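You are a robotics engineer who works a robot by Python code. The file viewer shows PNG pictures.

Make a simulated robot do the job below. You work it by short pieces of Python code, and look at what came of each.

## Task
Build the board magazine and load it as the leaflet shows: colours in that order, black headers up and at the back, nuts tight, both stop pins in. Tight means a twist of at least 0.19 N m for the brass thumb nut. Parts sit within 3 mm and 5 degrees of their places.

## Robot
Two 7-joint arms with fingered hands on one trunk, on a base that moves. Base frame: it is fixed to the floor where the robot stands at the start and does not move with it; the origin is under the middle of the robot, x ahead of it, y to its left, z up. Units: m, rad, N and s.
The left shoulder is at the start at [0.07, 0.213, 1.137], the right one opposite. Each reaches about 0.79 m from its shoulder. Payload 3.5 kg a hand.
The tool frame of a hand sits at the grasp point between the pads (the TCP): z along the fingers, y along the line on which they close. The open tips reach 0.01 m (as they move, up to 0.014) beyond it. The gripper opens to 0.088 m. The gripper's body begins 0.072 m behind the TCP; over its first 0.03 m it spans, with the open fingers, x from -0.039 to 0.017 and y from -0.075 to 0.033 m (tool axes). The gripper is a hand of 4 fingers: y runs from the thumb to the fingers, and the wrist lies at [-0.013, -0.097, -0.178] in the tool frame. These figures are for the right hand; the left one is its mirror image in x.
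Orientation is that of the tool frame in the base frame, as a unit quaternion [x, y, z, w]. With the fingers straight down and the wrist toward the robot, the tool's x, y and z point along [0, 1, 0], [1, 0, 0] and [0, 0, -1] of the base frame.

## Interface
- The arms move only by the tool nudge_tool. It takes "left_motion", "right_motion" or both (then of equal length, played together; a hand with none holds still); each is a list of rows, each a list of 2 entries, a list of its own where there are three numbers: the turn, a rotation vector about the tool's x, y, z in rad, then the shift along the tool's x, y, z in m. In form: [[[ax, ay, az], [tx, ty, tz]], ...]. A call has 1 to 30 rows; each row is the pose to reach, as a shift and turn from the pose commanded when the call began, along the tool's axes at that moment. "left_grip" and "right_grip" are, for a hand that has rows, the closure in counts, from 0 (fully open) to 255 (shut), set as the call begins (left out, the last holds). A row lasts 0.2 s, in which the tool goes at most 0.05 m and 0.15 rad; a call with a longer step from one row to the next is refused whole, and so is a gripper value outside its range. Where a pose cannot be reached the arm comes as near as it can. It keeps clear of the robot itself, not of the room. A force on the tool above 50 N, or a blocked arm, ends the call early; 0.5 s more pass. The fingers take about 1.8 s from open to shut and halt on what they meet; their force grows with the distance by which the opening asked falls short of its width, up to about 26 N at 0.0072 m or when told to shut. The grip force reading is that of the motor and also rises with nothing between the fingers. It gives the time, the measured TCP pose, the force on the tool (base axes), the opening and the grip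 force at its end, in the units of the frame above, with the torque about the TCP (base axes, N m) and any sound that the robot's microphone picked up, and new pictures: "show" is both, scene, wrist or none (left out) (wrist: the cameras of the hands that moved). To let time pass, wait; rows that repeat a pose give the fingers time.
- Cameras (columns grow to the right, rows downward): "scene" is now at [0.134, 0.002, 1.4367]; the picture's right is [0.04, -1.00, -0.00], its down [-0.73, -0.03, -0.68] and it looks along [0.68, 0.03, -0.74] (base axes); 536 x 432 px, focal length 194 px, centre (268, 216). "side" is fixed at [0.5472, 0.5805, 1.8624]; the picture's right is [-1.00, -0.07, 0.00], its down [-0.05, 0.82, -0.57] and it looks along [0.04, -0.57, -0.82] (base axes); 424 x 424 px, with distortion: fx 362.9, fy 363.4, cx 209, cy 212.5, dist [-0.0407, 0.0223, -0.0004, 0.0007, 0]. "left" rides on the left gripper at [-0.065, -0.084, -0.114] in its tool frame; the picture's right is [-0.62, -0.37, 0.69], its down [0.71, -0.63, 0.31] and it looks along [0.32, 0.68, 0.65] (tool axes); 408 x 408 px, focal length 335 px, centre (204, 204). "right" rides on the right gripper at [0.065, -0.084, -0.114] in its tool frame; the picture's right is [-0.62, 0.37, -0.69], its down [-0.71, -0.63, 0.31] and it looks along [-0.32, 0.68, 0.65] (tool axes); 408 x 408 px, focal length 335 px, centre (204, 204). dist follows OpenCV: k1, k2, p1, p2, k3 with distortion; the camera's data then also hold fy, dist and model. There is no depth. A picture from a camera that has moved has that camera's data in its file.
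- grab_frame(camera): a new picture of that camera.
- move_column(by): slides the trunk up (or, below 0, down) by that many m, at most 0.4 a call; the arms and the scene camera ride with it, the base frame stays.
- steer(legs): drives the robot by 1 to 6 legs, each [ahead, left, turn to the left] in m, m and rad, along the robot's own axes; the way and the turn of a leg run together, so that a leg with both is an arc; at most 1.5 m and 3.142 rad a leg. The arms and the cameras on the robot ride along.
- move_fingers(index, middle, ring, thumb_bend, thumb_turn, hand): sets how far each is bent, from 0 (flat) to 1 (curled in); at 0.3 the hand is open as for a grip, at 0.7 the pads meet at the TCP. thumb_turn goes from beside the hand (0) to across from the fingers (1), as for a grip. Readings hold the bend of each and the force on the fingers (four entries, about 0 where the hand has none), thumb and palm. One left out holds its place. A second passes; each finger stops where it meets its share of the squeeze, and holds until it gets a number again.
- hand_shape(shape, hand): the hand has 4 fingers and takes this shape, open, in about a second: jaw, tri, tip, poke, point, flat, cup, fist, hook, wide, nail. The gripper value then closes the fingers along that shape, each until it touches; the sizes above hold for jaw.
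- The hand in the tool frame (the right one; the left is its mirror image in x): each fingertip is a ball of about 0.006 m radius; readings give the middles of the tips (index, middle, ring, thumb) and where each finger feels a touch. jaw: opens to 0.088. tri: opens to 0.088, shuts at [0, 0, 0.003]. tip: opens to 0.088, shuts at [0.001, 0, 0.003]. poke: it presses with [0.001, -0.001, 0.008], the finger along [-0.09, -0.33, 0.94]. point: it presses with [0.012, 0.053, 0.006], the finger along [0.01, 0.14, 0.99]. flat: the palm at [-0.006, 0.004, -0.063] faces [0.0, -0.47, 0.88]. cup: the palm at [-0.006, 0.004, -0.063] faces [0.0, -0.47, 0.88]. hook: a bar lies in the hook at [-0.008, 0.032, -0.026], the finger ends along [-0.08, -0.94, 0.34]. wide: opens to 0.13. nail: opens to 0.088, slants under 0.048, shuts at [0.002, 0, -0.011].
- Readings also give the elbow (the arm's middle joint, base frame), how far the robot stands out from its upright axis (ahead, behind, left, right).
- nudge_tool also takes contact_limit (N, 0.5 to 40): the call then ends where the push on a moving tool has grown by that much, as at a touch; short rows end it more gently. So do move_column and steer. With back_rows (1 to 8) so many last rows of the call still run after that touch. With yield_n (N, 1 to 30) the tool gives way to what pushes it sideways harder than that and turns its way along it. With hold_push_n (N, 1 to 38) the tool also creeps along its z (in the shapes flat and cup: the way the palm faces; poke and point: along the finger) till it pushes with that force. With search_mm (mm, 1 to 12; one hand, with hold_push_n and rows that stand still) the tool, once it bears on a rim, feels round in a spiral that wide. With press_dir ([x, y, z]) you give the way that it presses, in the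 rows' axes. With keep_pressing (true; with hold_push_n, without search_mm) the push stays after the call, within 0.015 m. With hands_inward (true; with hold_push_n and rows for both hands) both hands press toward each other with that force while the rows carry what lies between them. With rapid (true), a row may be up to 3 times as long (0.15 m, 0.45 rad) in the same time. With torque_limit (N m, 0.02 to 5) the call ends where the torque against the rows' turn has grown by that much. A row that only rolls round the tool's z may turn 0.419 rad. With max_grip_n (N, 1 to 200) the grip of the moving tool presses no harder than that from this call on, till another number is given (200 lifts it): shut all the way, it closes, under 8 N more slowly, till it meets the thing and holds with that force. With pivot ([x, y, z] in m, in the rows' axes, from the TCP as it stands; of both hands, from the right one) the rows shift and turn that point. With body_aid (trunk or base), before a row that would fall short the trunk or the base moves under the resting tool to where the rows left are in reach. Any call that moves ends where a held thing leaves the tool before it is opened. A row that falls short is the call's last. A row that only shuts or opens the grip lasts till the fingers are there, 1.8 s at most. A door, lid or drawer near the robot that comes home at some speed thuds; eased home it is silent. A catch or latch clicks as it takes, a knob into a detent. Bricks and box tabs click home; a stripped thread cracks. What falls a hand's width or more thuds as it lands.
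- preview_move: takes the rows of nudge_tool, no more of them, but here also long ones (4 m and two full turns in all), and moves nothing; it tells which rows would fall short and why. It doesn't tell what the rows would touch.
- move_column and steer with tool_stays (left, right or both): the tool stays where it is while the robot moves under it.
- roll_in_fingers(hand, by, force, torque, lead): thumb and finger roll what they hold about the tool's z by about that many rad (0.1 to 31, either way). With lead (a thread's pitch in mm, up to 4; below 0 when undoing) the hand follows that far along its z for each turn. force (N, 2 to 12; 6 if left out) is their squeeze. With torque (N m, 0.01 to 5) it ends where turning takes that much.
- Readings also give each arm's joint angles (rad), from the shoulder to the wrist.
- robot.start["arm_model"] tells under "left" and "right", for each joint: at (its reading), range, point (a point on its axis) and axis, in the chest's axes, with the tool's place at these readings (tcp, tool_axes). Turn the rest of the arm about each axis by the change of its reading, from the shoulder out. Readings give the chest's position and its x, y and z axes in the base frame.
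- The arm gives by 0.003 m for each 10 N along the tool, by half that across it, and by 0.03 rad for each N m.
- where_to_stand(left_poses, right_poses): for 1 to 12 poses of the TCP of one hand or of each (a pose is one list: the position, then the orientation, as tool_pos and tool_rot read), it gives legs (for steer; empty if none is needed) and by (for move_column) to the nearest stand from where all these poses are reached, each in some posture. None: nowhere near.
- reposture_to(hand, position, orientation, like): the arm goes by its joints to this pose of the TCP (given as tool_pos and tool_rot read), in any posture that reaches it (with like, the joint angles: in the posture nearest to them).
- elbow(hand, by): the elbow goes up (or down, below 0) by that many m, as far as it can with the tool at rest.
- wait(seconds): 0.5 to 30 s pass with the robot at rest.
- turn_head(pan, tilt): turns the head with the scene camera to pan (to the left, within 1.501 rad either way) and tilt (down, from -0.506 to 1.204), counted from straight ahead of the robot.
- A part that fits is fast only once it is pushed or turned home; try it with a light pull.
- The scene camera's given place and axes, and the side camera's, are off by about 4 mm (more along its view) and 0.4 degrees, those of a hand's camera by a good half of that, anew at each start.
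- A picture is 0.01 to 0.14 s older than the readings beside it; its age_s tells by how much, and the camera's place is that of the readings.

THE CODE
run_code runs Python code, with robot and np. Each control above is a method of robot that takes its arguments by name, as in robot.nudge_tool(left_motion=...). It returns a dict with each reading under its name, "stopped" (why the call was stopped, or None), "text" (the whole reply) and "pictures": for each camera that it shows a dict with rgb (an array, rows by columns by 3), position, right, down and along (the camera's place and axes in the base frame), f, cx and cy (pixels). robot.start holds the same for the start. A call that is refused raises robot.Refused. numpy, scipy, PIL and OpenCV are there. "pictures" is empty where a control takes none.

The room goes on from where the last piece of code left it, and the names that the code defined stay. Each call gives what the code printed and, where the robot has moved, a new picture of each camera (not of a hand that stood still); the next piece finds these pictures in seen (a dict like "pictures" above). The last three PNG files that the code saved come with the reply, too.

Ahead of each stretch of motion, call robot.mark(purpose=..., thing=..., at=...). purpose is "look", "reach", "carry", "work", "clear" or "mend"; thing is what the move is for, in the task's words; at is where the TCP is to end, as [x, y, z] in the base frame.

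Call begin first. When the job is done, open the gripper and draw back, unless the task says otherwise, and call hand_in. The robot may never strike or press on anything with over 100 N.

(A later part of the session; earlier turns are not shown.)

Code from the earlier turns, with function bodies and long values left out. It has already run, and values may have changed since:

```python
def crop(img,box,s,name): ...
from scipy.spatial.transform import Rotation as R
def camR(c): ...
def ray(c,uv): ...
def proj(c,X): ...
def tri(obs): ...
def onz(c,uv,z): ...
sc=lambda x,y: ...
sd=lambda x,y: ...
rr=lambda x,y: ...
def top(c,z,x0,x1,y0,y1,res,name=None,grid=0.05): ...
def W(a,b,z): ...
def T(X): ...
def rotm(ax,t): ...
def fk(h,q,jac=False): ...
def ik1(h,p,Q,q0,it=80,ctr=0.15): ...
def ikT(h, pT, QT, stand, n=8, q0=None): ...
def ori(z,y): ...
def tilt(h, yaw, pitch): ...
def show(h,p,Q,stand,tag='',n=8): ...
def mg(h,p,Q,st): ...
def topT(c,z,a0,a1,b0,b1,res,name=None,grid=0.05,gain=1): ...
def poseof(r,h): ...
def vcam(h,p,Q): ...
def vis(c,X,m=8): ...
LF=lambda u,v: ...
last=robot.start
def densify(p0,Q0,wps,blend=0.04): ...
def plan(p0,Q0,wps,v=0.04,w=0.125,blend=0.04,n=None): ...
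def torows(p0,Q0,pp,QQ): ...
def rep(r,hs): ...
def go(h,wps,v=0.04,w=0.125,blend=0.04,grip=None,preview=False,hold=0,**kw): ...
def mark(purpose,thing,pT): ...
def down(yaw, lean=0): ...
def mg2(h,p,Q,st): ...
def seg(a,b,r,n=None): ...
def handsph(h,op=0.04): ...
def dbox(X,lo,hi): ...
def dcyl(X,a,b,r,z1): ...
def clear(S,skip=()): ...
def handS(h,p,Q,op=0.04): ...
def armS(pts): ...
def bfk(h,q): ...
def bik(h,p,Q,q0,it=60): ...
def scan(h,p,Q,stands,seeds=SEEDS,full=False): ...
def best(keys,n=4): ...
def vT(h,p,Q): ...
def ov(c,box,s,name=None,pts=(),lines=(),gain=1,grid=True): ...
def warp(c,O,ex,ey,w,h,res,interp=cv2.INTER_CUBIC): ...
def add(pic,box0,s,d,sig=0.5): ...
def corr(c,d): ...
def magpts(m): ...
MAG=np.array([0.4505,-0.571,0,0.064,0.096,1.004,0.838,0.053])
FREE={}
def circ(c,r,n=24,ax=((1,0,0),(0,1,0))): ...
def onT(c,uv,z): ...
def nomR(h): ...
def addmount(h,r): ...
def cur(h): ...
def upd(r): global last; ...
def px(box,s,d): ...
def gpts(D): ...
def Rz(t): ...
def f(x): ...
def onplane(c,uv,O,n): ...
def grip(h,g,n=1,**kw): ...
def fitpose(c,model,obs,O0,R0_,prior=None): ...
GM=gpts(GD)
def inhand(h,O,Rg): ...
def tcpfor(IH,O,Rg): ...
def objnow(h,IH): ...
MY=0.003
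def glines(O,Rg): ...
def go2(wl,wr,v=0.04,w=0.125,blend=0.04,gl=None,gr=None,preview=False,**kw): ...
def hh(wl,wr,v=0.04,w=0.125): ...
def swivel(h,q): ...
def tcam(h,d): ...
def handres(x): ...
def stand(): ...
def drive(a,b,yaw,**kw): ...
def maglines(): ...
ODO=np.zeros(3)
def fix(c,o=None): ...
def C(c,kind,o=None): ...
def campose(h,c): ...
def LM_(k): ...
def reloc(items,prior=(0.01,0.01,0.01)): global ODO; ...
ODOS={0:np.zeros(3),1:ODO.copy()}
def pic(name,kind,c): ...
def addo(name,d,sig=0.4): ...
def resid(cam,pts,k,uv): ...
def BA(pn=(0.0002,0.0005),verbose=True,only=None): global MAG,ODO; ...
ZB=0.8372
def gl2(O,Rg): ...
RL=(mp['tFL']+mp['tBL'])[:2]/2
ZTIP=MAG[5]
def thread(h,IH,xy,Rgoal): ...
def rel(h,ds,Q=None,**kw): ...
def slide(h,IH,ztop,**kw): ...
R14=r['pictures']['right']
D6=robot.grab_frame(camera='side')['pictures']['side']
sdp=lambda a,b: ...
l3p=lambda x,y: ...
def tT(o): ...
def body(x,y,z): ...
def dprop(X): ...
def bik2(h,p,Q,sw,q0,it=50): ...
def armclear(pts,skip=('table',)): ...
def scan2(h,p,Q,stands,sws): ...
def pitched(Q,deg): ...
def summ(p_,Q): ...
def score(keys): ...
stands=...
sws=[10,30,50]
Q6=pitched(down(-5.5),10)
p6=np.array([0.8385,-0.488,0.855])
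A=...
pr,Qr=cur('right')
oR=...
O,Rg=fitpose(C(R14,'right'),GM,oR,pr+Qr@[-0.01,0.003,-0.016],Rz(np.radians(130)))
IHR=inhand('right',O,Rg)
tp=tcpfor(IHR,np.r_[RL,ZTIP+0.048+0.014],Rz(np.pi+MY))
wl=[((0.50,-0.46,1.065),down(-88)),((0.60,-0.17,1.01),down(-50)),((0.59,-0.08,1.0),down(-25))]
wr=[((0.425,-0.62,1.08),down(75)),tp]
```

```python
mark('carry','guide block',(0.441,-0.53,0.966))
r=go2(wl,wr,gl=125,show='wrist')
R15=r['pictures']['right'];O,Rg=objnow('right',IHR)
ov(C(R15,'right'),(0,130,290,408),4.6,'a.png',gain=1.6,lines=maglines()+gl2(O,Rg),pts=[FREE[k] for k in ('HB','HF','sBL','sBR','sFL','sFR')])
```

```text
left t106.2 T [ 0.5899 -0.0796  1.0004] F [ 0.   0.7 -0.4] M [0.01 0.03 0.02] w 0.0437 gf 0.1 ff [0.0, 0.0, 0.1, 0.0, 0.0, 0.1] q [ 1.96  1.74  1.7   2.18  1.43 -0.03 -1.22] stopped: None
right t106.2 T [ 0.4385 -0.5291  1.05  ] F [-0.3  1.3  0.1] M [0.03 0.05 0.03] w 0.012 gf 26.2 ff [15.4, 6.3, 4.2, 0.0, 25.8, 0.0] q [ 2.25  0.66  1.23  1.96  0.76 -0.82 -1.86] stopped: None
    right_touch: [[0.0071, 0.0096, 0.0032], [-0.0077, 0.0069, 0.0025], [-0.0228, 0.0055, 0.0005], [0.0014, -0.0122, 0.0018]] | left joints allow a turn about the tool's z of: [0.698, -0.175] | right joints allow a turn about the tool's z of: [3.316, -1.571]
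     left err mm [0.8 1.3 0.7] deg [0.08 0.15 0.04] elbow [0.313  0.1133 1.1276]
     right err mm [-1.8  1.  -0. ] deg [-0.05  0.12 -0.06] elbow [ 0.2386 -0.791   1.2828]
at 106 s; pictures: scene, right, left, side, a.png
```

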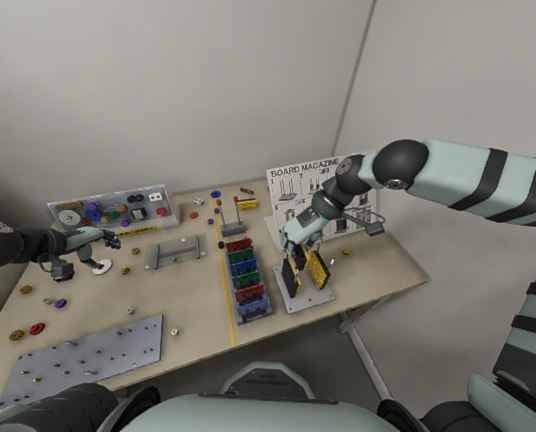

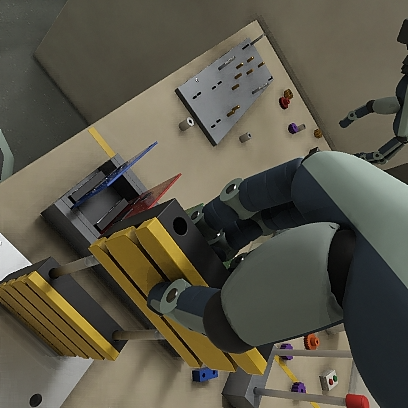

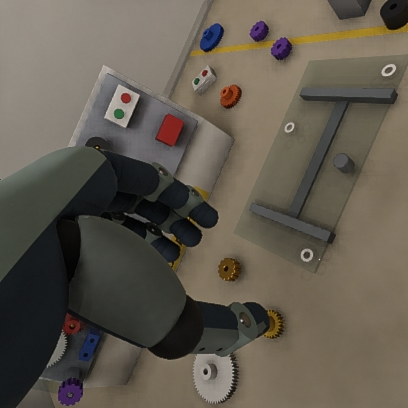

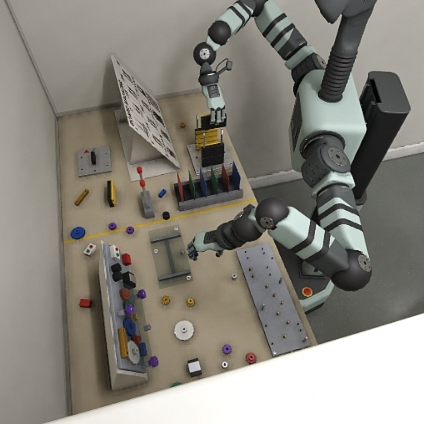

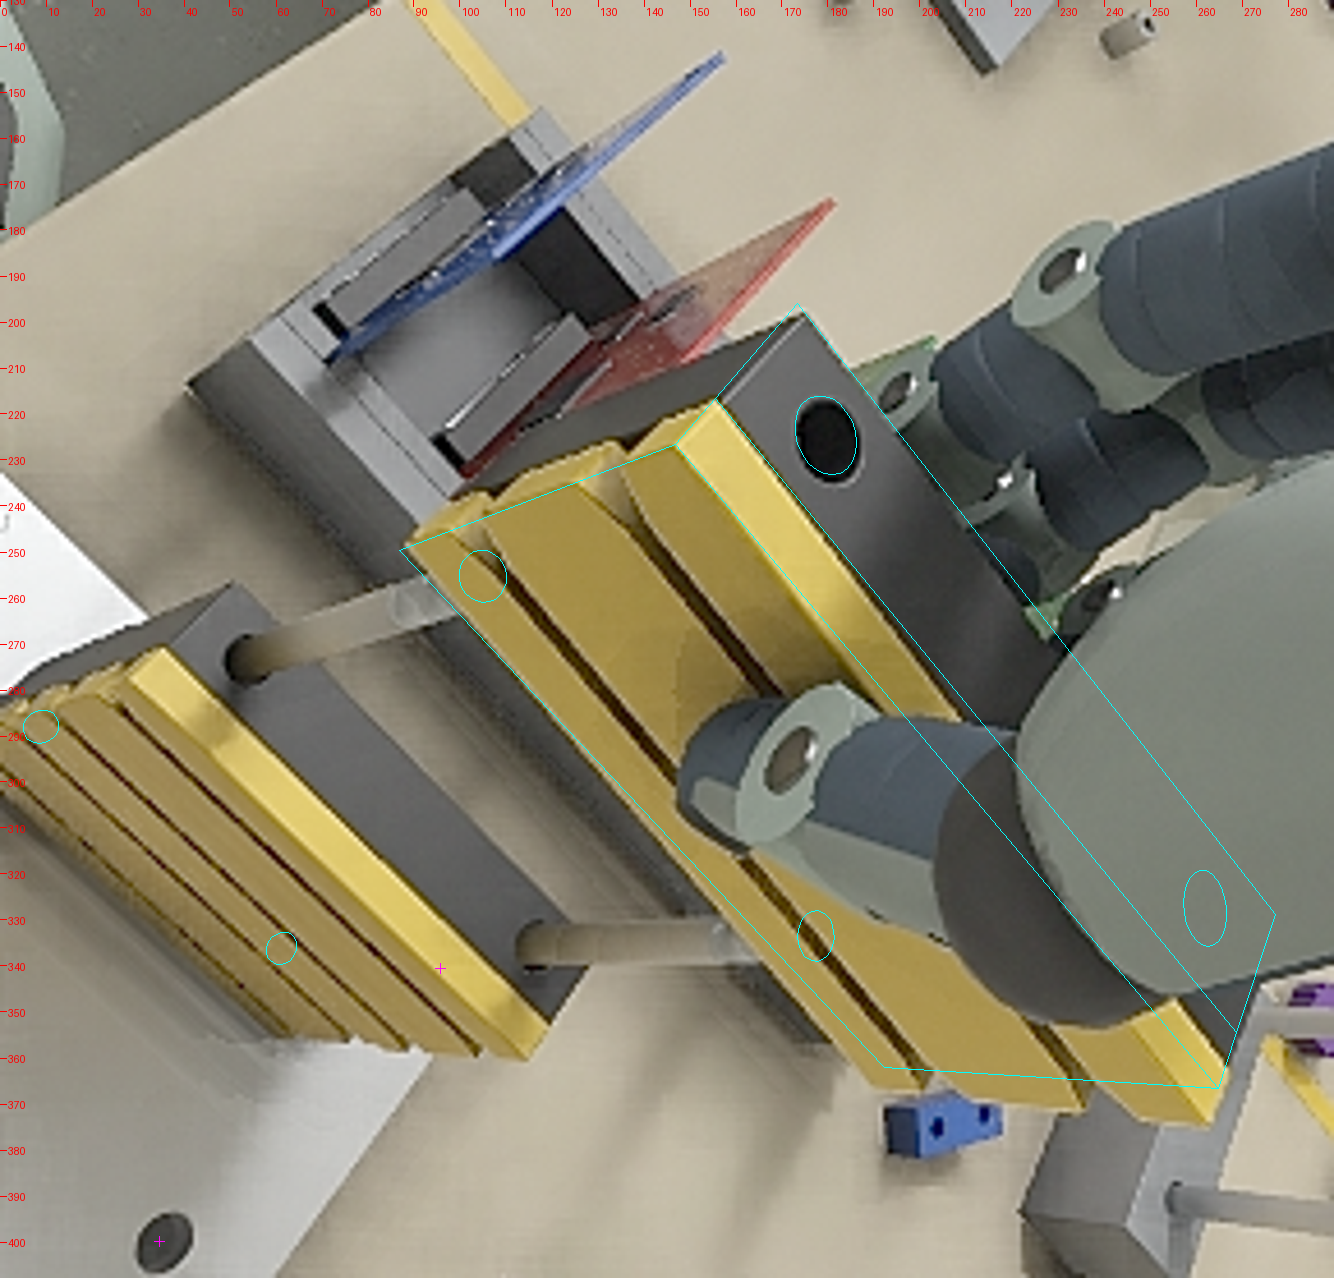

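```python
oR=px((0,130),4.6,dict(hp=(829,441),otp=(803,311),jtp=(720,399),ytp=(677,447),ybp=(403,541),ybm=(876,1087),ytm=(1210,1127),jtm=(1228,1068)))
O,Rg=fitpose(C(R15,'right'),GM,oR,O,Rg);IHR=inhand('right',O,Rg);print(O,np.degrees(R.from_matrix(Rg).as_euler('xyz')),IHR[0])
r,O,Rg=thread('right',IHR,RL,Rz(np.pi+MY))
if not r['stopped']: r,O,Rg=slide('right',IHR,ZB+0.144-0.0015)
ov(C(r['pictures']['right'],'right'),(0,130,290,408),4,'a.png',gain=1.6,lines=gl2(O,Rg)+maglines())
```

```text
res [ 0.3  0.3  0.7 -0.6 -0.5  0.5 -0.4 -0.4  0.2  0.5 -0.4 -0.1 -0.3 -0.4  0.4  0.2] sd [0.1 0.2 0.3 3.7 2.8 2.7]
[ 0.4507 -0.528   1.0663] [ -1.3539  -0.3894 177.9281] [-0.0107 -0.0014 -0.0152]
right t108.4 T [ 0.4409 -0.5277  1.021 ] F [-0.3  0.5 -0.4] M [-0.01  0.01 -0.02] w 0.012 gf 26.1 ff [15.5, 6.3, 4.2, 0.0, 25.9, 0.0] q [ 2.21  0.64  1.18  1.98  0.74 -0.76 -1.92] stopped: None
    right_touch: [[0.0075, 0.0089, 0.0029], [-0.0083, 0.0071, 0.0021], [-0.0228, 0.0049, 0.0002], [0.0009, -0.0119, 0.0027]] | right joints allow a turn about the tool's z of: [3.316, -1.571]
    err mm [ 0.2  0.6 -1.2] deg [ 0.01 -0.07  0.07]
[ 0.4525 -0.526   1.0351] [  -0.0078    0.0656 -179.7629]
right t111.0 T [ 0.4407 -0.5288  0.9654] F [3.  2.2 1.2] M [0.   0.   0.03] w 0.0119 gf 26.3 ff [16.5, 7.2, 4.6, 0.0, 26.3, 0.0] q [ 2.12  0.63  1.11  2.01  0.68 -0.63 -1.97] stopped: None
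    right_touch: [[0.0079, 0.0092, 0.0028], [-0.0076, 0.0061, 0.0021], [-0.0223, 0.0052, -0.0001], [0.0011, -0.0114, 0.0012]] | right joints allow a turn about the tool's z of: [3.316, -1.396]
[ 0.4521 -0.527   0.9808] [  -0.0275    0.0133 -179.7141]
at 111 s; pictures: scene, right, side, a.png
```

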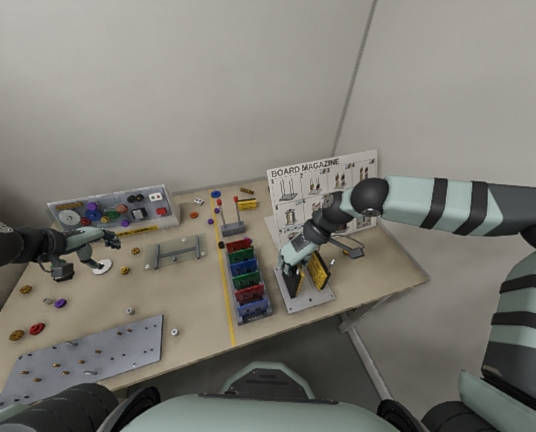

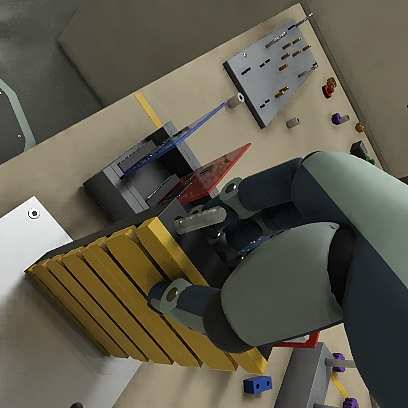

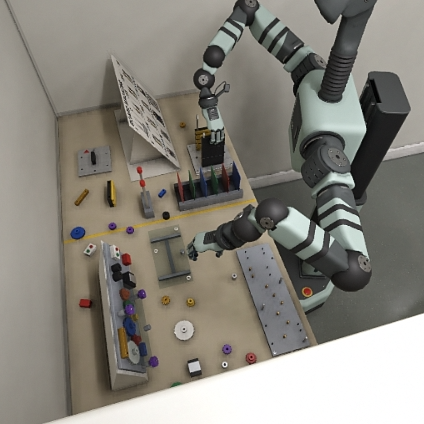

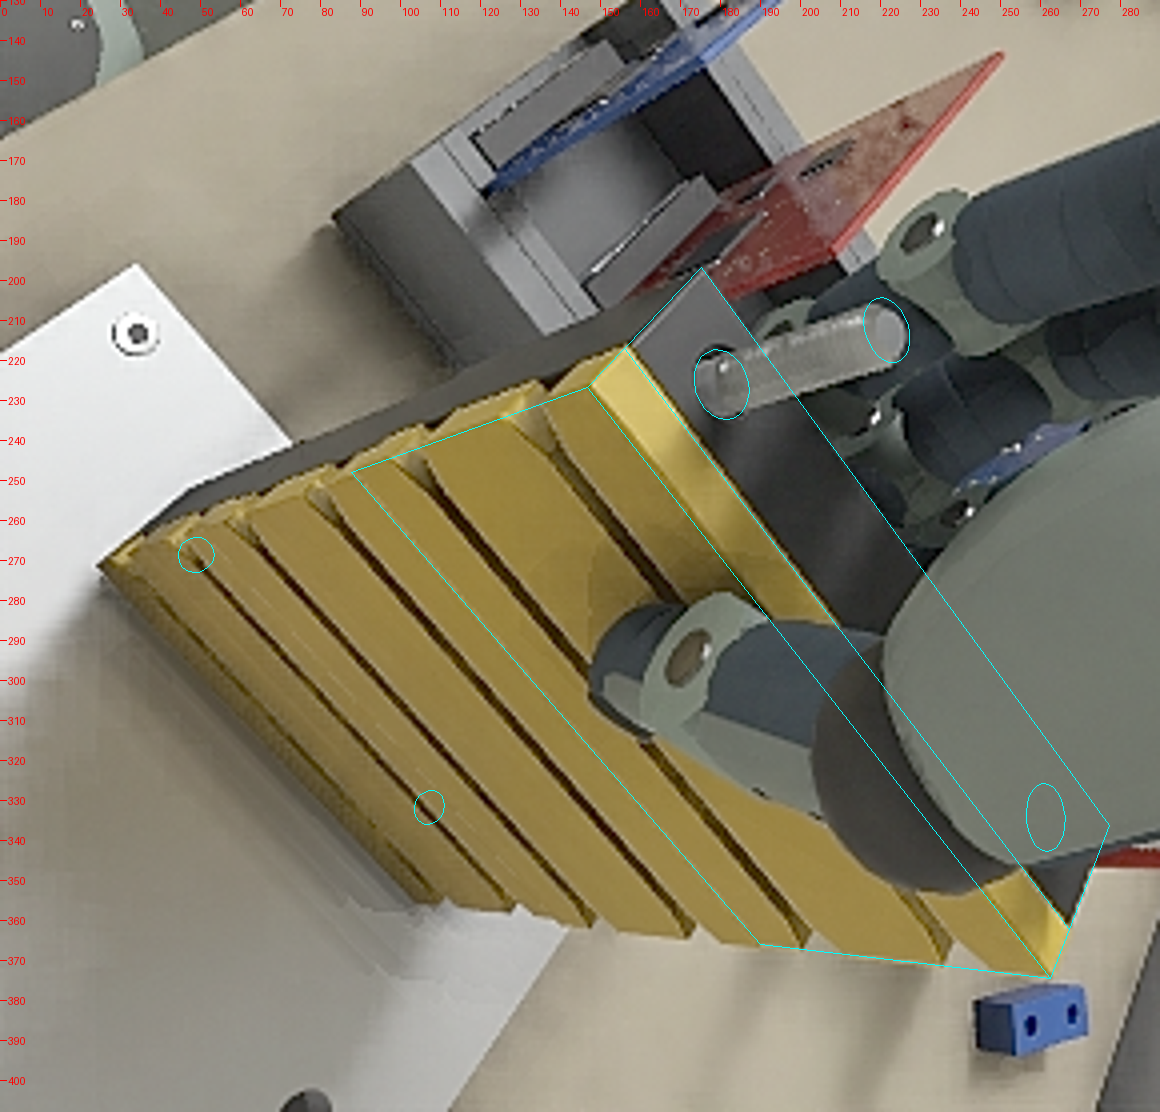

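```python
p,Q=cur('right')
mark('clear','guide block',(0.40,-0.76,1.05))
r=grip('right',150)
r=go('right',[(p+[0,0,0.075],None),((0.43,-0.62,1.06),down(80)),((0.40,-0.76,1.05),down(45))],blend=0.02)
mark('reach','guide block',(0.8385,-0.488,0.855))
r=upd(robot.move_column(by=0.125));print(r['stopped'],r['chest position'],r['trunk travel left (down, up)'],T(r['left_tool_pos']),T(r['right_tool_pos']))
```

```text
right t112.5 T [ 0.4412 -0.5282  0.9654] F [ 0.4 -0.4 -0.4] M [-0.01  0.   -0.02] w 0.037 gf 0.0 ff [0.0, 0.0, 0.0, 0.0, 0.0, 0.1] q [ 2.12  0.63  1.11  2.01  0.68 -0.63 -1.97] stopped: None
    left_mean force: [0.05, -0.09, -0.25] | right_mean force: [0.71, 1.12, 0.41] | right joints allow a turn about the tool's z of: [3.316, -1.396]
    tips [[0.0054, 0.0237, 0.0029], [-0.008, 0.0243, 0.0033], [-0.0228, 0.0243, 0.0002], [0.0002, -0.0252, 0.0023]]
right t115.8 T [ 0.4004 -0.761   1.0508] F [ 0.   0.1 -0.3] M [-0.02 -0.   -0.02] w 0.0372 gf 0.0 ff [0.0, 0.1, 0.0, 0.1, 0.1, 0.0] q [ 2.57  1.27  0.96  1.92  1.16 -0.64 -1.84] stopped: None
    right joints allow a turn about the tool's z of: [4.887, -0.873]
    err mm [0.1 1.3 1. ] deg [ 0.14 -0.01  0.2 ]
None [0.2109, -0.2993, 1.2612] [-0.825, 0.015] [ 0.5907 -0.0801  1.1256] [ 0.4016 -0.7606  1.1751]
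at 118 s; pictures: scene, right, left, side
```

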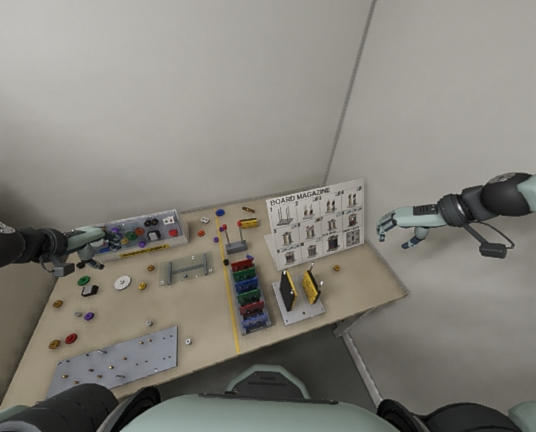

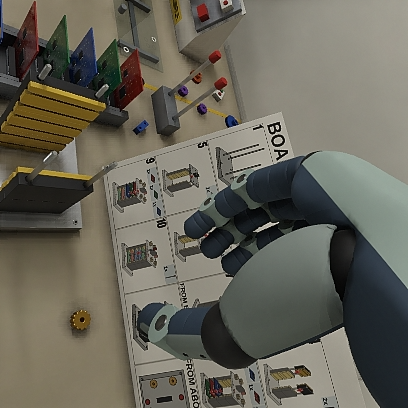

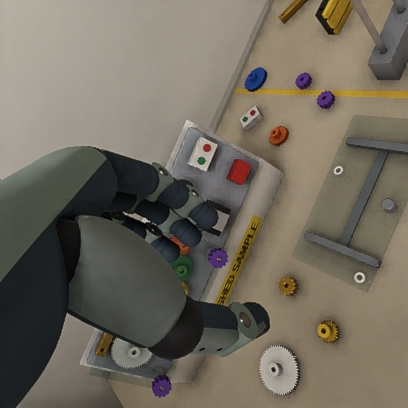

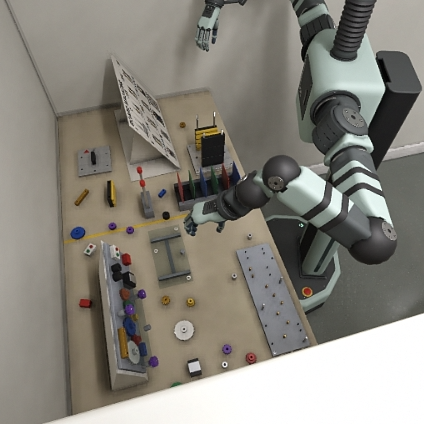

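```python
stB=np.array([0.0994,-0.3499,-0.3241]);c=C(D6,'side')
def rb(uv,z): return Rz(-stB[2])@(onT(c,uv,z)-np.r_[stB[:2],0])
for nm,A_,B_ in (('top',(367.5,72),(378,112)),('foot plate',(297,236),(300,276)),('cover top',(0,0),(0,0))):
    if A_[0]==0: continue
    for z in np.arange(0.1,1.4,0.01):
        a,b=rb(A_,z),rb(B_,z)
        if abs(a[1]+b[1])<0.008: print(nm,round(z,2),a,b)
for z in (0.6,0.7,0.8): print(z,rb((337,194),z),rb((342,203),z),rb((364,203),z))
```

```text
top 1.23 [-0.0625 -0.0886  1.23  ] [-0.0561  0.0905  1.23  ]
foot plate 0.25 [-0.0482 -0.1164  0.25  ] [-0.0459  0.1097  0.25  ]
foot plate 0.26 [-0.0458 -0.1103  0.26  ] [-0.0434  0.1145  0.26  ]
0.6 [-0.1566 -0.1274  0.6   ] [-0.1715 -0.0791  0.6   ] [-0.2676 -0.0848  0.6   ]
0.7 [-0.117  -0.0476  0.7   ] [-0.1307 -0.0031  0.7   ] [-0.2192 -0.0084  0.7   ]
0.8 [-0.0774  0.0322  0.8   ] [-0.0899  0.0729  0.8   ] [-0.1708  0.068   0.8   ]
at 118 s; pictures: none, as the robot has not moved
```

```python
r=drive(0.26,-0.27,-0.95);rep(r,['left','right']);print(T(r['left_elbow']),T(r['right_elbow']))
CURS=2;ODOS[2]=ODO.copy()
L8=robot.grab_frame(camera='left')['pictures']['left'];R16=robot.grab_frame(camera='right')['pictures']['right']
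mp=magpts(MAG)
ov(C(L8,'left'),(100,0,408,408),3.3,'a.png',gain=1.5,lines=gl2(np.array([0.8415,-0.4795,0.869]),Rz(np.radians(84.5))),pts=[v for k,v in FREE.items()])
ov(C(R16,'right'),(0,0,300,408),3.3,'b.png',gain=1.5,lines=maglines(),pts=[v for k,v in FREE.items()])
```

```text
stand [ 0.2624 -0.2712 -0.9481  1.2624] None t 120.4
left t120.4 T [ 0.8188 -0.3363  1.1255] F [-0.5 -0.2  0.2] M [ 0.02 -0.01  0.  ] w 0.0437 gf 0.0 ff [0.0, 0.1, 0.0, 0.0, 0.0, 0.0] q [ 1.94  1.74  1.71  2.18  1.42 -0.02 -1.22] stopped: None
right t120.4 T [ 0.2679 -0.7793  1.1749] F [-0.7 -0.1 -0.5] M [-0.05  0.02  0.01] w 0.0372 gf 0.0 ff [0.1, 0.0, 0.1, 0.0, 0.0, 0.0] q [ 2.52  1.28  1.02  1.92  1.18 -0.63 -1.85] stopped: None
[ 0.705  -0.0156  1.2573] [-0.0519 -0.6763  1.3408]
at 120 s; pictures: scene, right, left, side, a.png, b.png
```

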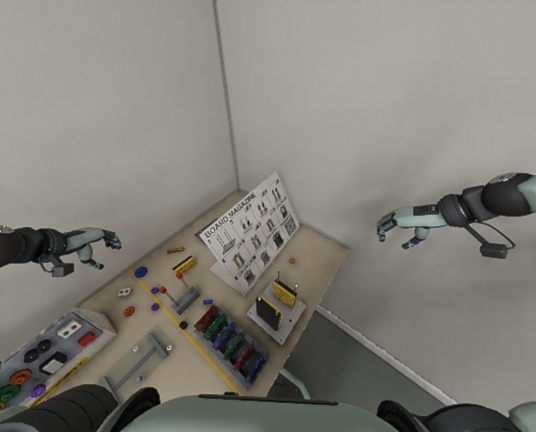

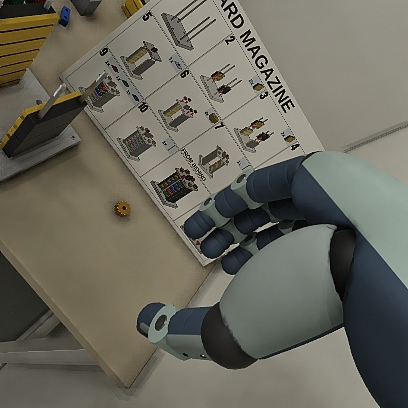

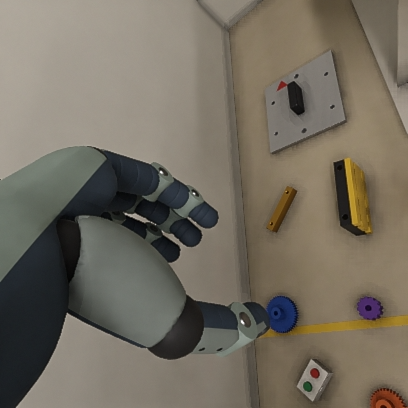

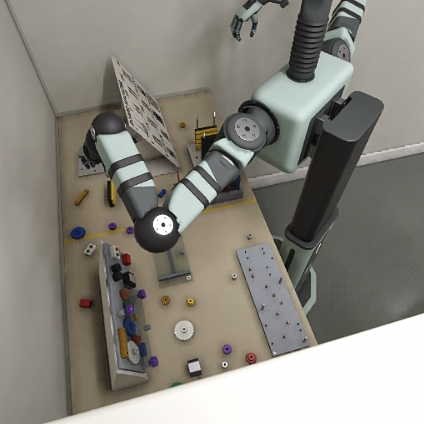

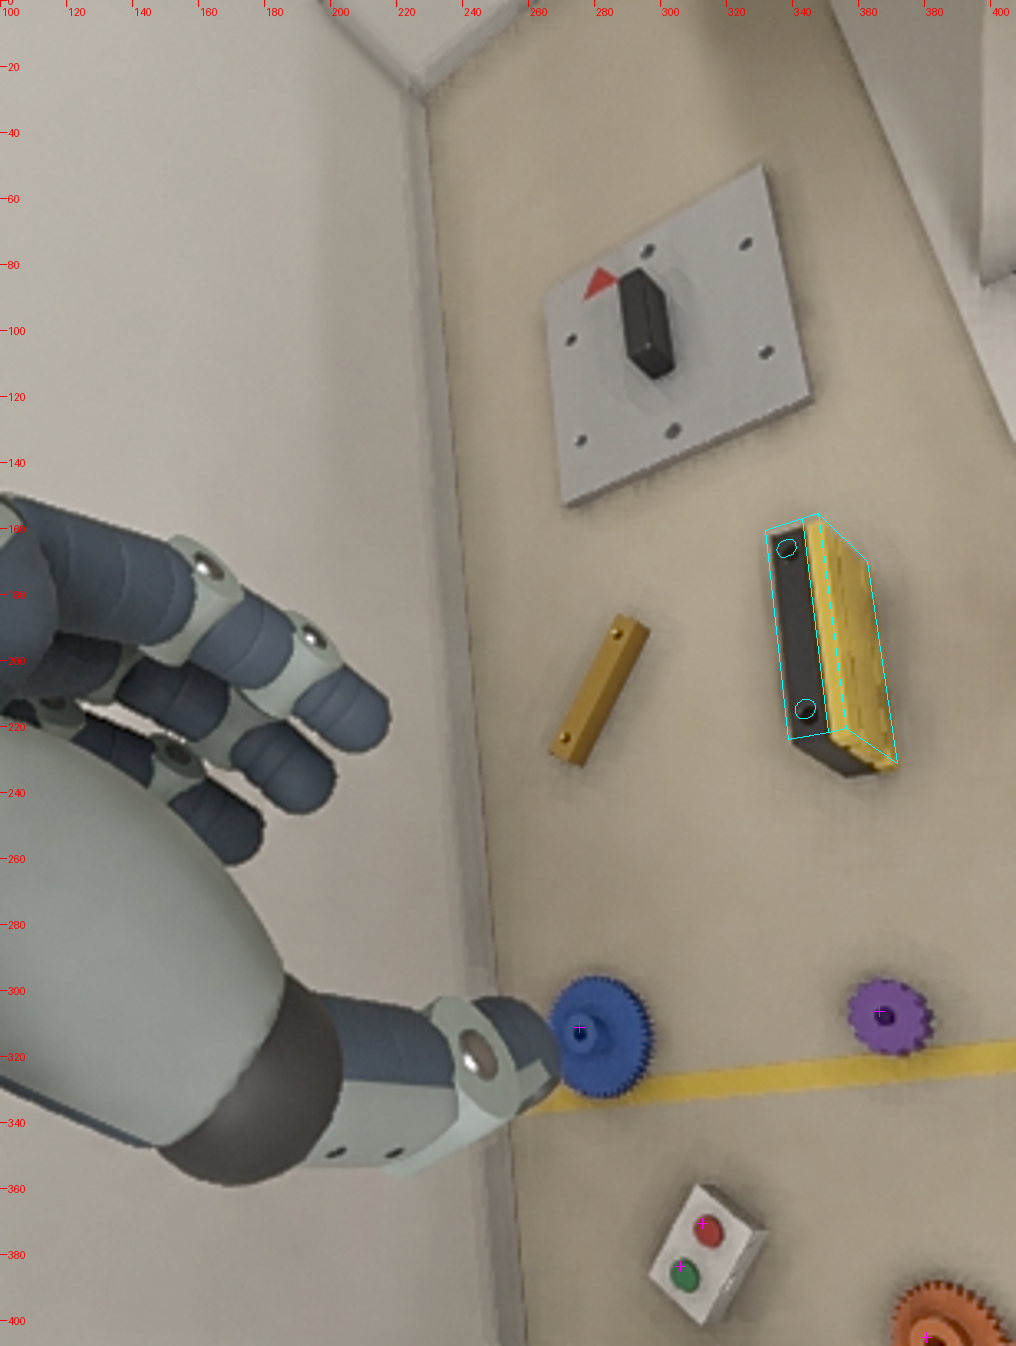

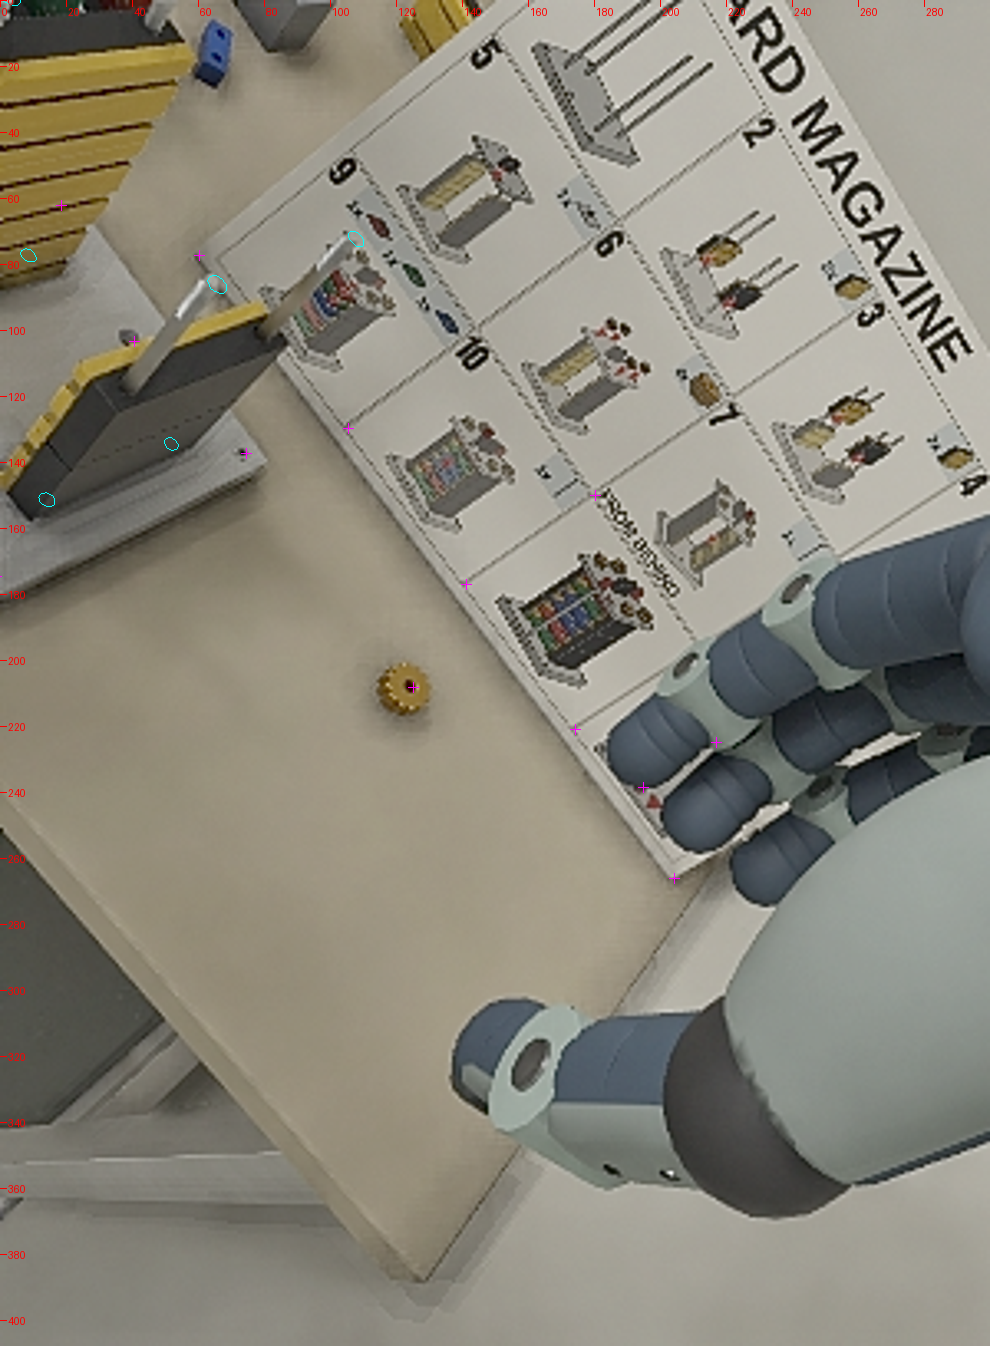

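```python
oL8=px((100,0),3.3,dict(bg=(579,1034),pu2=(884,1016),rb=(708,1230),gb=(684,1275)))
oR16=px((0,0),3.3,dict(n1=(409,686),sBR=(242,454),HB=(129,338),g13=(344,428),g23=(462,584),g22=(592,493),tFR=(208,282),tBR=(350,238)))
reloc([(L8,'left',oL8),(R16,'right',oR16)])
ov(L8,(255,42,355,162),11,'a.png',gain=1.5);ov(L8,(320,150,385,245),12,'b.png',gain=1.8)
```

```text
ODO [ 2.1 -0.8 -1.6] [('bg', [1.5, -0.6]), ('pu2', [0.5, 0.1]), ('rb', [-0.1, -0.2]), ('gb', [0.3, -0.5]), ('n1', [0.2, -0.0]), ('sBR', [-0.1, -0.8]), ('HB', [0.2, 0.2]), ('g13', [0.0, -0.5]), ('g23', [0.3, -0.4]), ('g22', [0.1, 0.1]), ('tFR', [0.6, -0.4]), ('tBR', [0.1, -0.8])]
at 120 s; pictures: a.png, b.png
```

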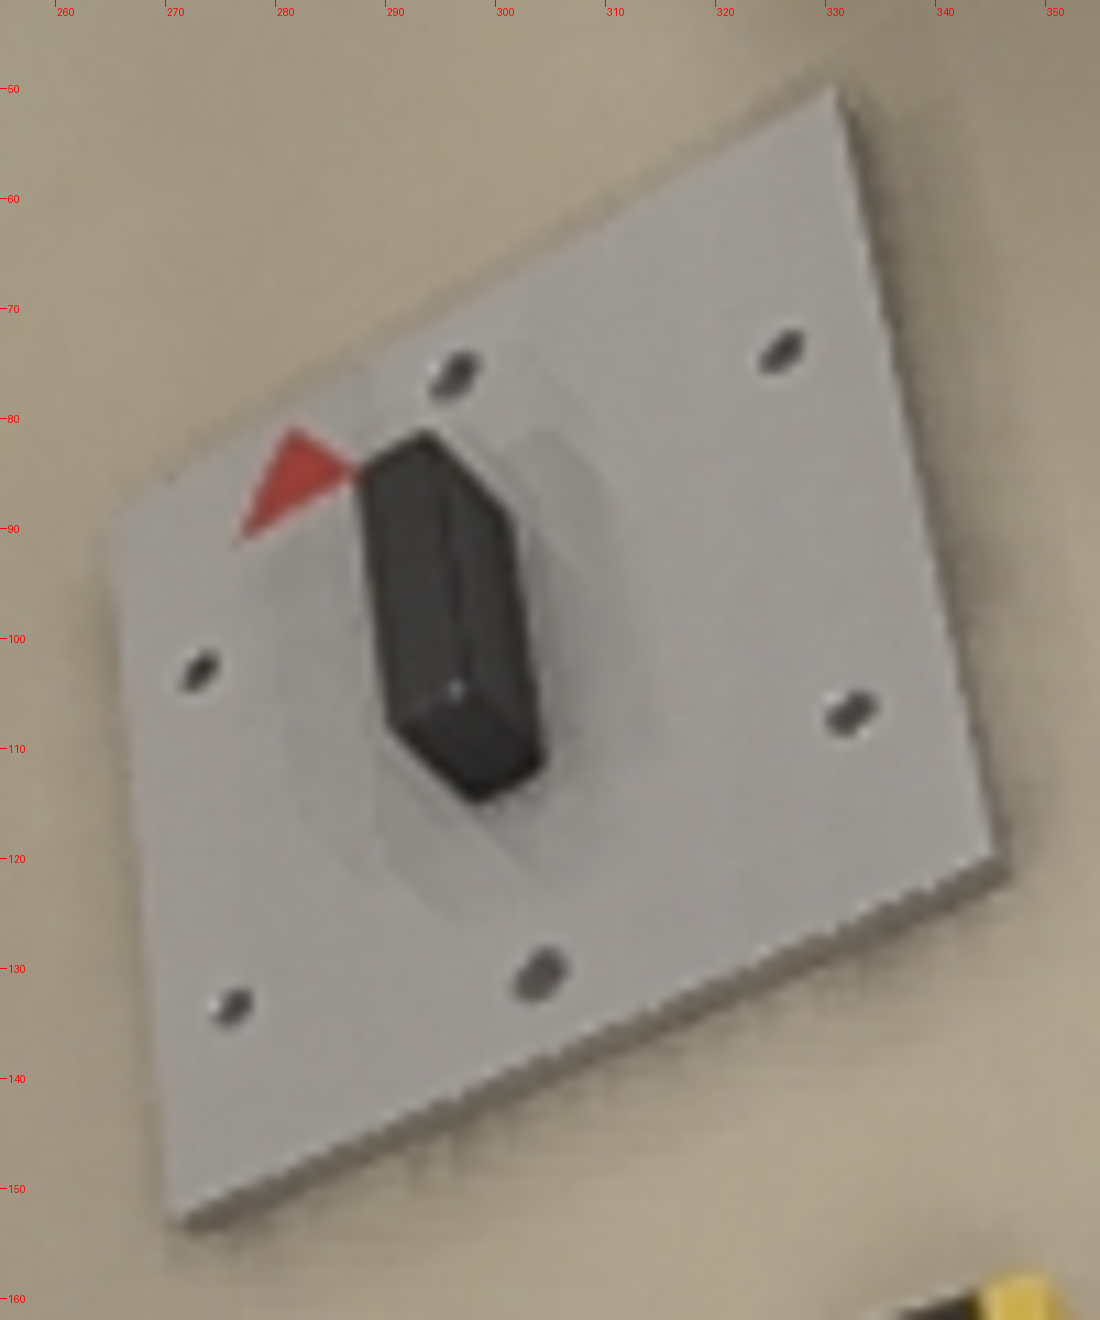

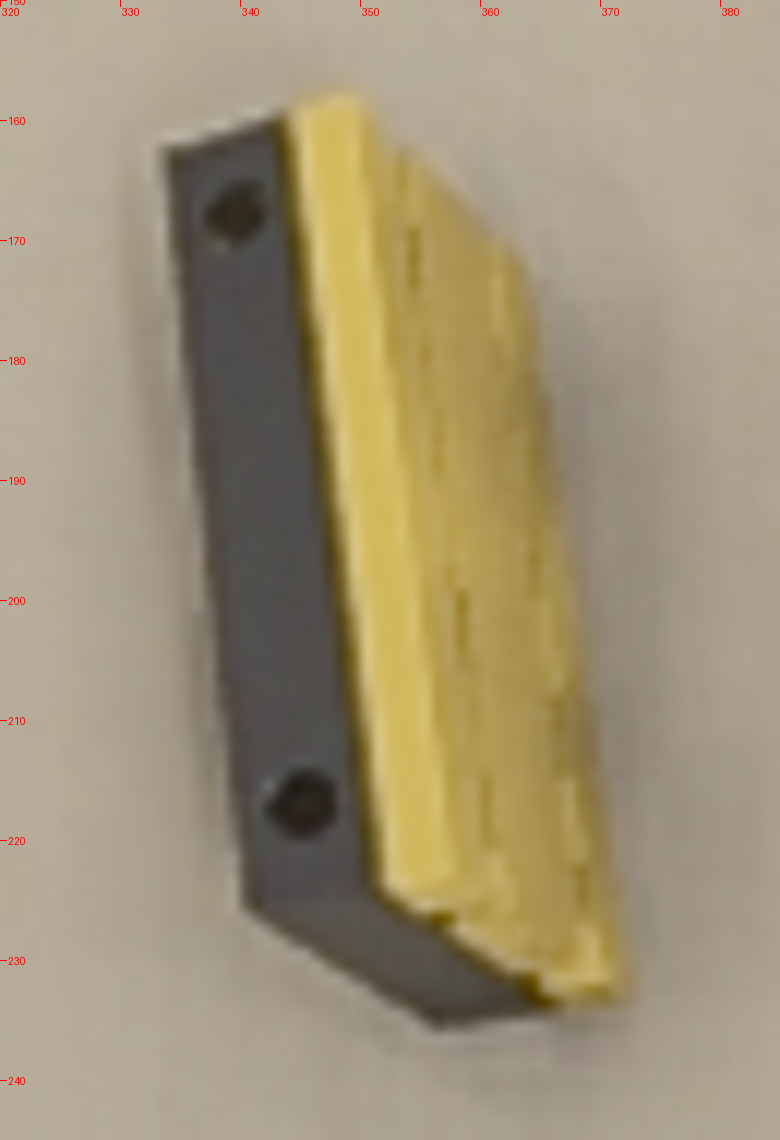

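```python
c8=C(L8,'left')
o6=px((320,150),12,dict(hm=(236,212),hp=(303,803),otm=(163,148),otp=(244,905),jtp=(381,890),obp=(438,1032),ybp=(632,998)))
O6,Rg6=fitpose(c8,GM,o6,(0.842,-0.478,0.869),Rz(np.radians(85)),prior=[1,1,0.0005,0.002,0.002,0.1]);print(O6,np.degrees(R.from_matrix(Rg6).as_euler('xyz')))
# lid frame: x toward the back of the magazine, y left, origin between the rod holes on the top face
PM={'BL':(0.032,0.048,0),'FL':(-0.032,0.048,0),'BR':(0.032,-0.048,0),'FR':(-0.032,-0.048,0)}
ol=px((255,42),11,dict(FL=(782,352),BL=(851,713),FR=(200,671),BR=(232,1007)))
Op,Rp=fitpose(c8,{k:np.array(v) for k,v in PM.items()},ol,(0.889,-0.668,0.828),Rz(np.radians(87.6)),prior=[1,1,0.001,0.002,0.002,0.1]);print(Op,np.degrees(R.from_matrix(Rp).as_euler('xyz')))
for n,xy in dict(PF=(455,376),PB=(541,974),cFL=(836,85),cBL=(998,851),cBR=(170,1216),cFR=(108,520),hb1=(548,768),hb2=(478,806),hb3=(512,515),tri=(293,425)).items():
    X=Rp.T@(onT(c8,(255+xy[0]/11,42+xy[1]/11),Op[2])-Op);PM[n]=np.round(X,4);print(n,X)
for n,xy in dict(ht1=(467,685),ht2=(387,722),ht3=(428,427),ht4=(357,470)).items(): print(n,Rp.T@(onT(c8,(255+xy[0]/11,42+xy[1]/11),Op[2]+0.03)-Op))
yw=np.degrees(R.from_matrix(Rg6).as_euler('xyz'))[2]-90
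Q6=pitched(down(yw),10);p6=np.r_[O6[:2],0.854]-0.006*down(yw)[:,0]-0.003*down(yw)[:,1]
wp=[((0.86,-0.42,1.05),pitched(down(-25),8)),(p6+[0.002,0.012,0.075],Q6),(p6+[0,0,0.04],Q6),(p6,Q6)]
p0,Q0=cur('left');pp,QQ=plan(p0,Q0,wp);stn=stand();sws=[0,20,40,60,80,100]
print('now',swivel('left',last['left_joint angles']))
for p_,Q_ in zip(pp,QQ):
    m,cl,q=scan2('left',p_,Q_,[stn],sws);print(p_,clear(handS('left',p_,Q_,0.045),('table',)),np.round(m[0],2),np.round(cl[0]*1000))
go('left',wp,preview=True)
```

```text
res [ 0.1 -0.  -0.1 -0.2 -0.1 -0.2 -0.4  0.6  0.4 -0.3 -0.3 -0.1  0.3  0.1  0.  -0.  -0.1  0.   0.  -0.1] sd [0.3 0.3 0.5 2.  2.  5.1]
[ 0.8421 -0.4788  0.8689] [ 0.0049 -0.0055 83.9968]
   res [-0.   0.1 -0.2 -0.   0.1  0.   0.2 -0.  -0.  -0.   0.1 -0.  -0.  -0. ] sd [0.5 0.9 0.9 2.  2.  6.4]
[ 0.8889 -0.6692  0.8283] [-0.008   0.0027 87.5904]
PF [-0.0606 -0.     -0.    ]
PB [0.0505 0.0003 0.    ]
cFL [-0.073   0.0623  0.    ]
cBL [0.063  0.0629 0.    ]
cBR [ 0.0629 -0.0621 -0.    ]
cFR [-0.072  -0.0623 -0.    ]
hb1 [0.0174 0.0056 0.    ]
hb2 [ 0.0179 -0.0055  0.    ]
hb3 [-0.0294  0.0057 -0.    ]
tri [-0.0693 -0.0276 -0.    ]
ht1 [0.0231 0.009  0.03  ]
ht2 [ 0.0224 -0.0033  0.03  ]
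ht3 [-0.0235  0.0084  0.03  ]
ht4 [-0.023  -0.0031  0.03  ]
now (98, np.float64(0.22))
[ 0.8228 -0.3445  1.1196] (np.float64(0.139), 'pin1') [ 0.12 -1.   -1.   -1.   -1.   -1.  ] [211. 211. 191. 158.  90. 210.]
[ 0.8293 -0.3577  1.1074] (np.float64(0.128), 'pin1') [ 0.16 -1.   -1.   -1.   -1.   -1.  ] [209. 209. 194. 139. 113. 105.]
[ 0.8369 -0.3732  1.0931] (np.float64(0.118), 'pin1') [ 0.21  0.03 -1.   -1.   -1.   -1.  ] [207. 207. 210. 183. 149. 122.]
[ 0.8446 -0.3888  1.0788] (np.float64(0.111), 'pin1') [ 0.28  0.13  0.04  0.04  0.15 -1.  ] [204. 204. 204. 204. 204. 186.]
[ 0.8516 -0.4044  1.0632] (np.float64(0.108), 'pin1') [ 0.35  0.24  0.2   0.33  0.08 -1.  ] [200. 200. 200. 200. 200. 180.]
[ 0.8557 -0.4208  1.0416] (np.float64(0.1), 'pin2') [ 0.44  0.37  0.39  0.34  0.02 -1.  ] [189. 189. 189. 189. 189. 170.]
[ 0.8535 -0.4376  1.0095] (np.float64(0.069), 'leaf') [ 0.56  0.53  0.6   0.29 -1.   -1.  ] [151. 151. 151. 151. 150. 152.]
[ 0.8478 -0.4527  0.9746] (np.float64(0.034), 'leaf') [ 0.64  0.66  0.56  0.26 -1.   -1.  ] [113. 113. 113. 113. 111. 117.]
[ 0.8422 -0.4678  0.9396] (np.float64(0.018), 'leaf') [ 0.64  0.75  0.51  0.24 -1.   -1.  ] [77. 77. 77. 77. 76. 75.]
[ 0.8391 -0.4809  0.9037] (np.float64(0.033), 'leaf') [ 0.62  0.8   0.53  0.28  0.07 -1.  ] [53. 53. 53. 53. 53. 48.]
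[ 0.8385 -0.4844  0.8713] (np.float64(0.043), 'pin2') [0.62 0.82 0.57 0.35 0.18 0.05] [43. 44. 46. 47. 47. 47.]
[ 0.8385 -0.4844  0.854 ] (np.float64(0.036), 'pin2') [0.63 0.83 0.59 0.4  0.24 0.14] [36. 36. 36. 36. 36. 36.]
12 rows; every row is in reach
left fingertips at the last pose, as now bent (base frame): [[0.976, -0.186, 0.845], [0.973, -0.172, 0.845], [0.971, -0.158, 0.848], [0.92, -0.194, 0.856]]
at 120 s; pictures: scene, side
```

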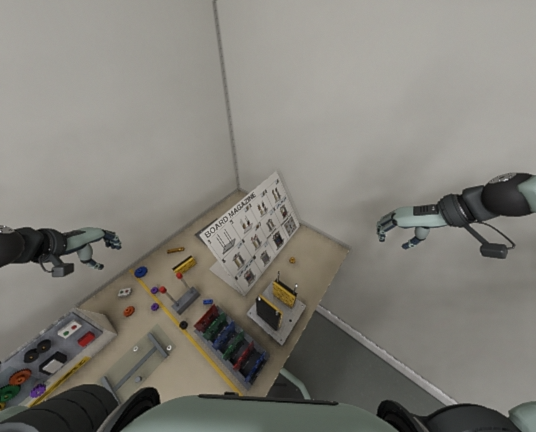

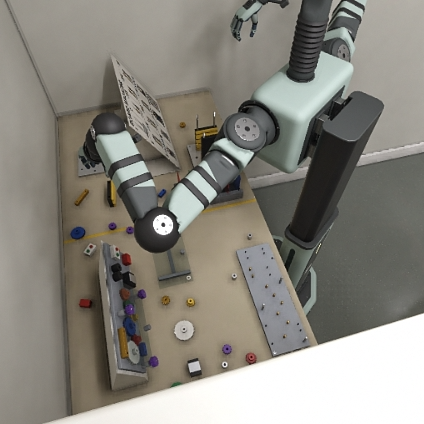

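```python
wp=[((0.86,-0.41,1.05),pitched(down(-25),8)),(p6+[0.012,0.035,0.09],Q6),(p6+[0.002,0.014,0.04],Q6)]
pp,QQ=plan(p0,Q0,wp,blend=0.03);print([clear(handS('left',p_,Q_,0.045),('table',))[0] for p_,Q_ in zip(pp,QQ)])
r=go('left',wp,v=0.03,w=0.1,blend=0.03,show='both');print(T(r['left_elbow']),swivel('left',r['left_joint angles']))
L9=r['pictures']['left']
ov(C(L9,'left'),(118,130,408,408),4,'a.png',gain=1.6,lines=gl2(O6,Rg6))
```

```text
[np.float64(0.139), np.float64(0.129), np.float64(0.118), np.float64(0.111), np.float64(0.108), np.float64(0.104), np.float64(0.08), np.float64(0.047), np.float64(0.031), np.float64(0.035), np.float64(0.039)]
left t124.1 T [ 0.8397 -0.4691  0.8931] F [ 0.2 -0.5  0.3] M [0.   0.   0.01] w 0.0437 gf 0.0 ff [0.1, 0.0, 0.1, 0.0, 0.0, 0.0] q [1.66 0.87 1.   1.65 1.09 0.45 0.04] stopped: None
    left joints allow a turn about the tool's z of: [2.793, -1.222]
    err mm [ 0.9 -0.7  0.5] deg [ 0.19 -0.2   0.14]
[ 0.7679 -0.2522  1.2646] (54, np.float64(0.18))
at 124 s; pictures: scene, left, side, a.png
```

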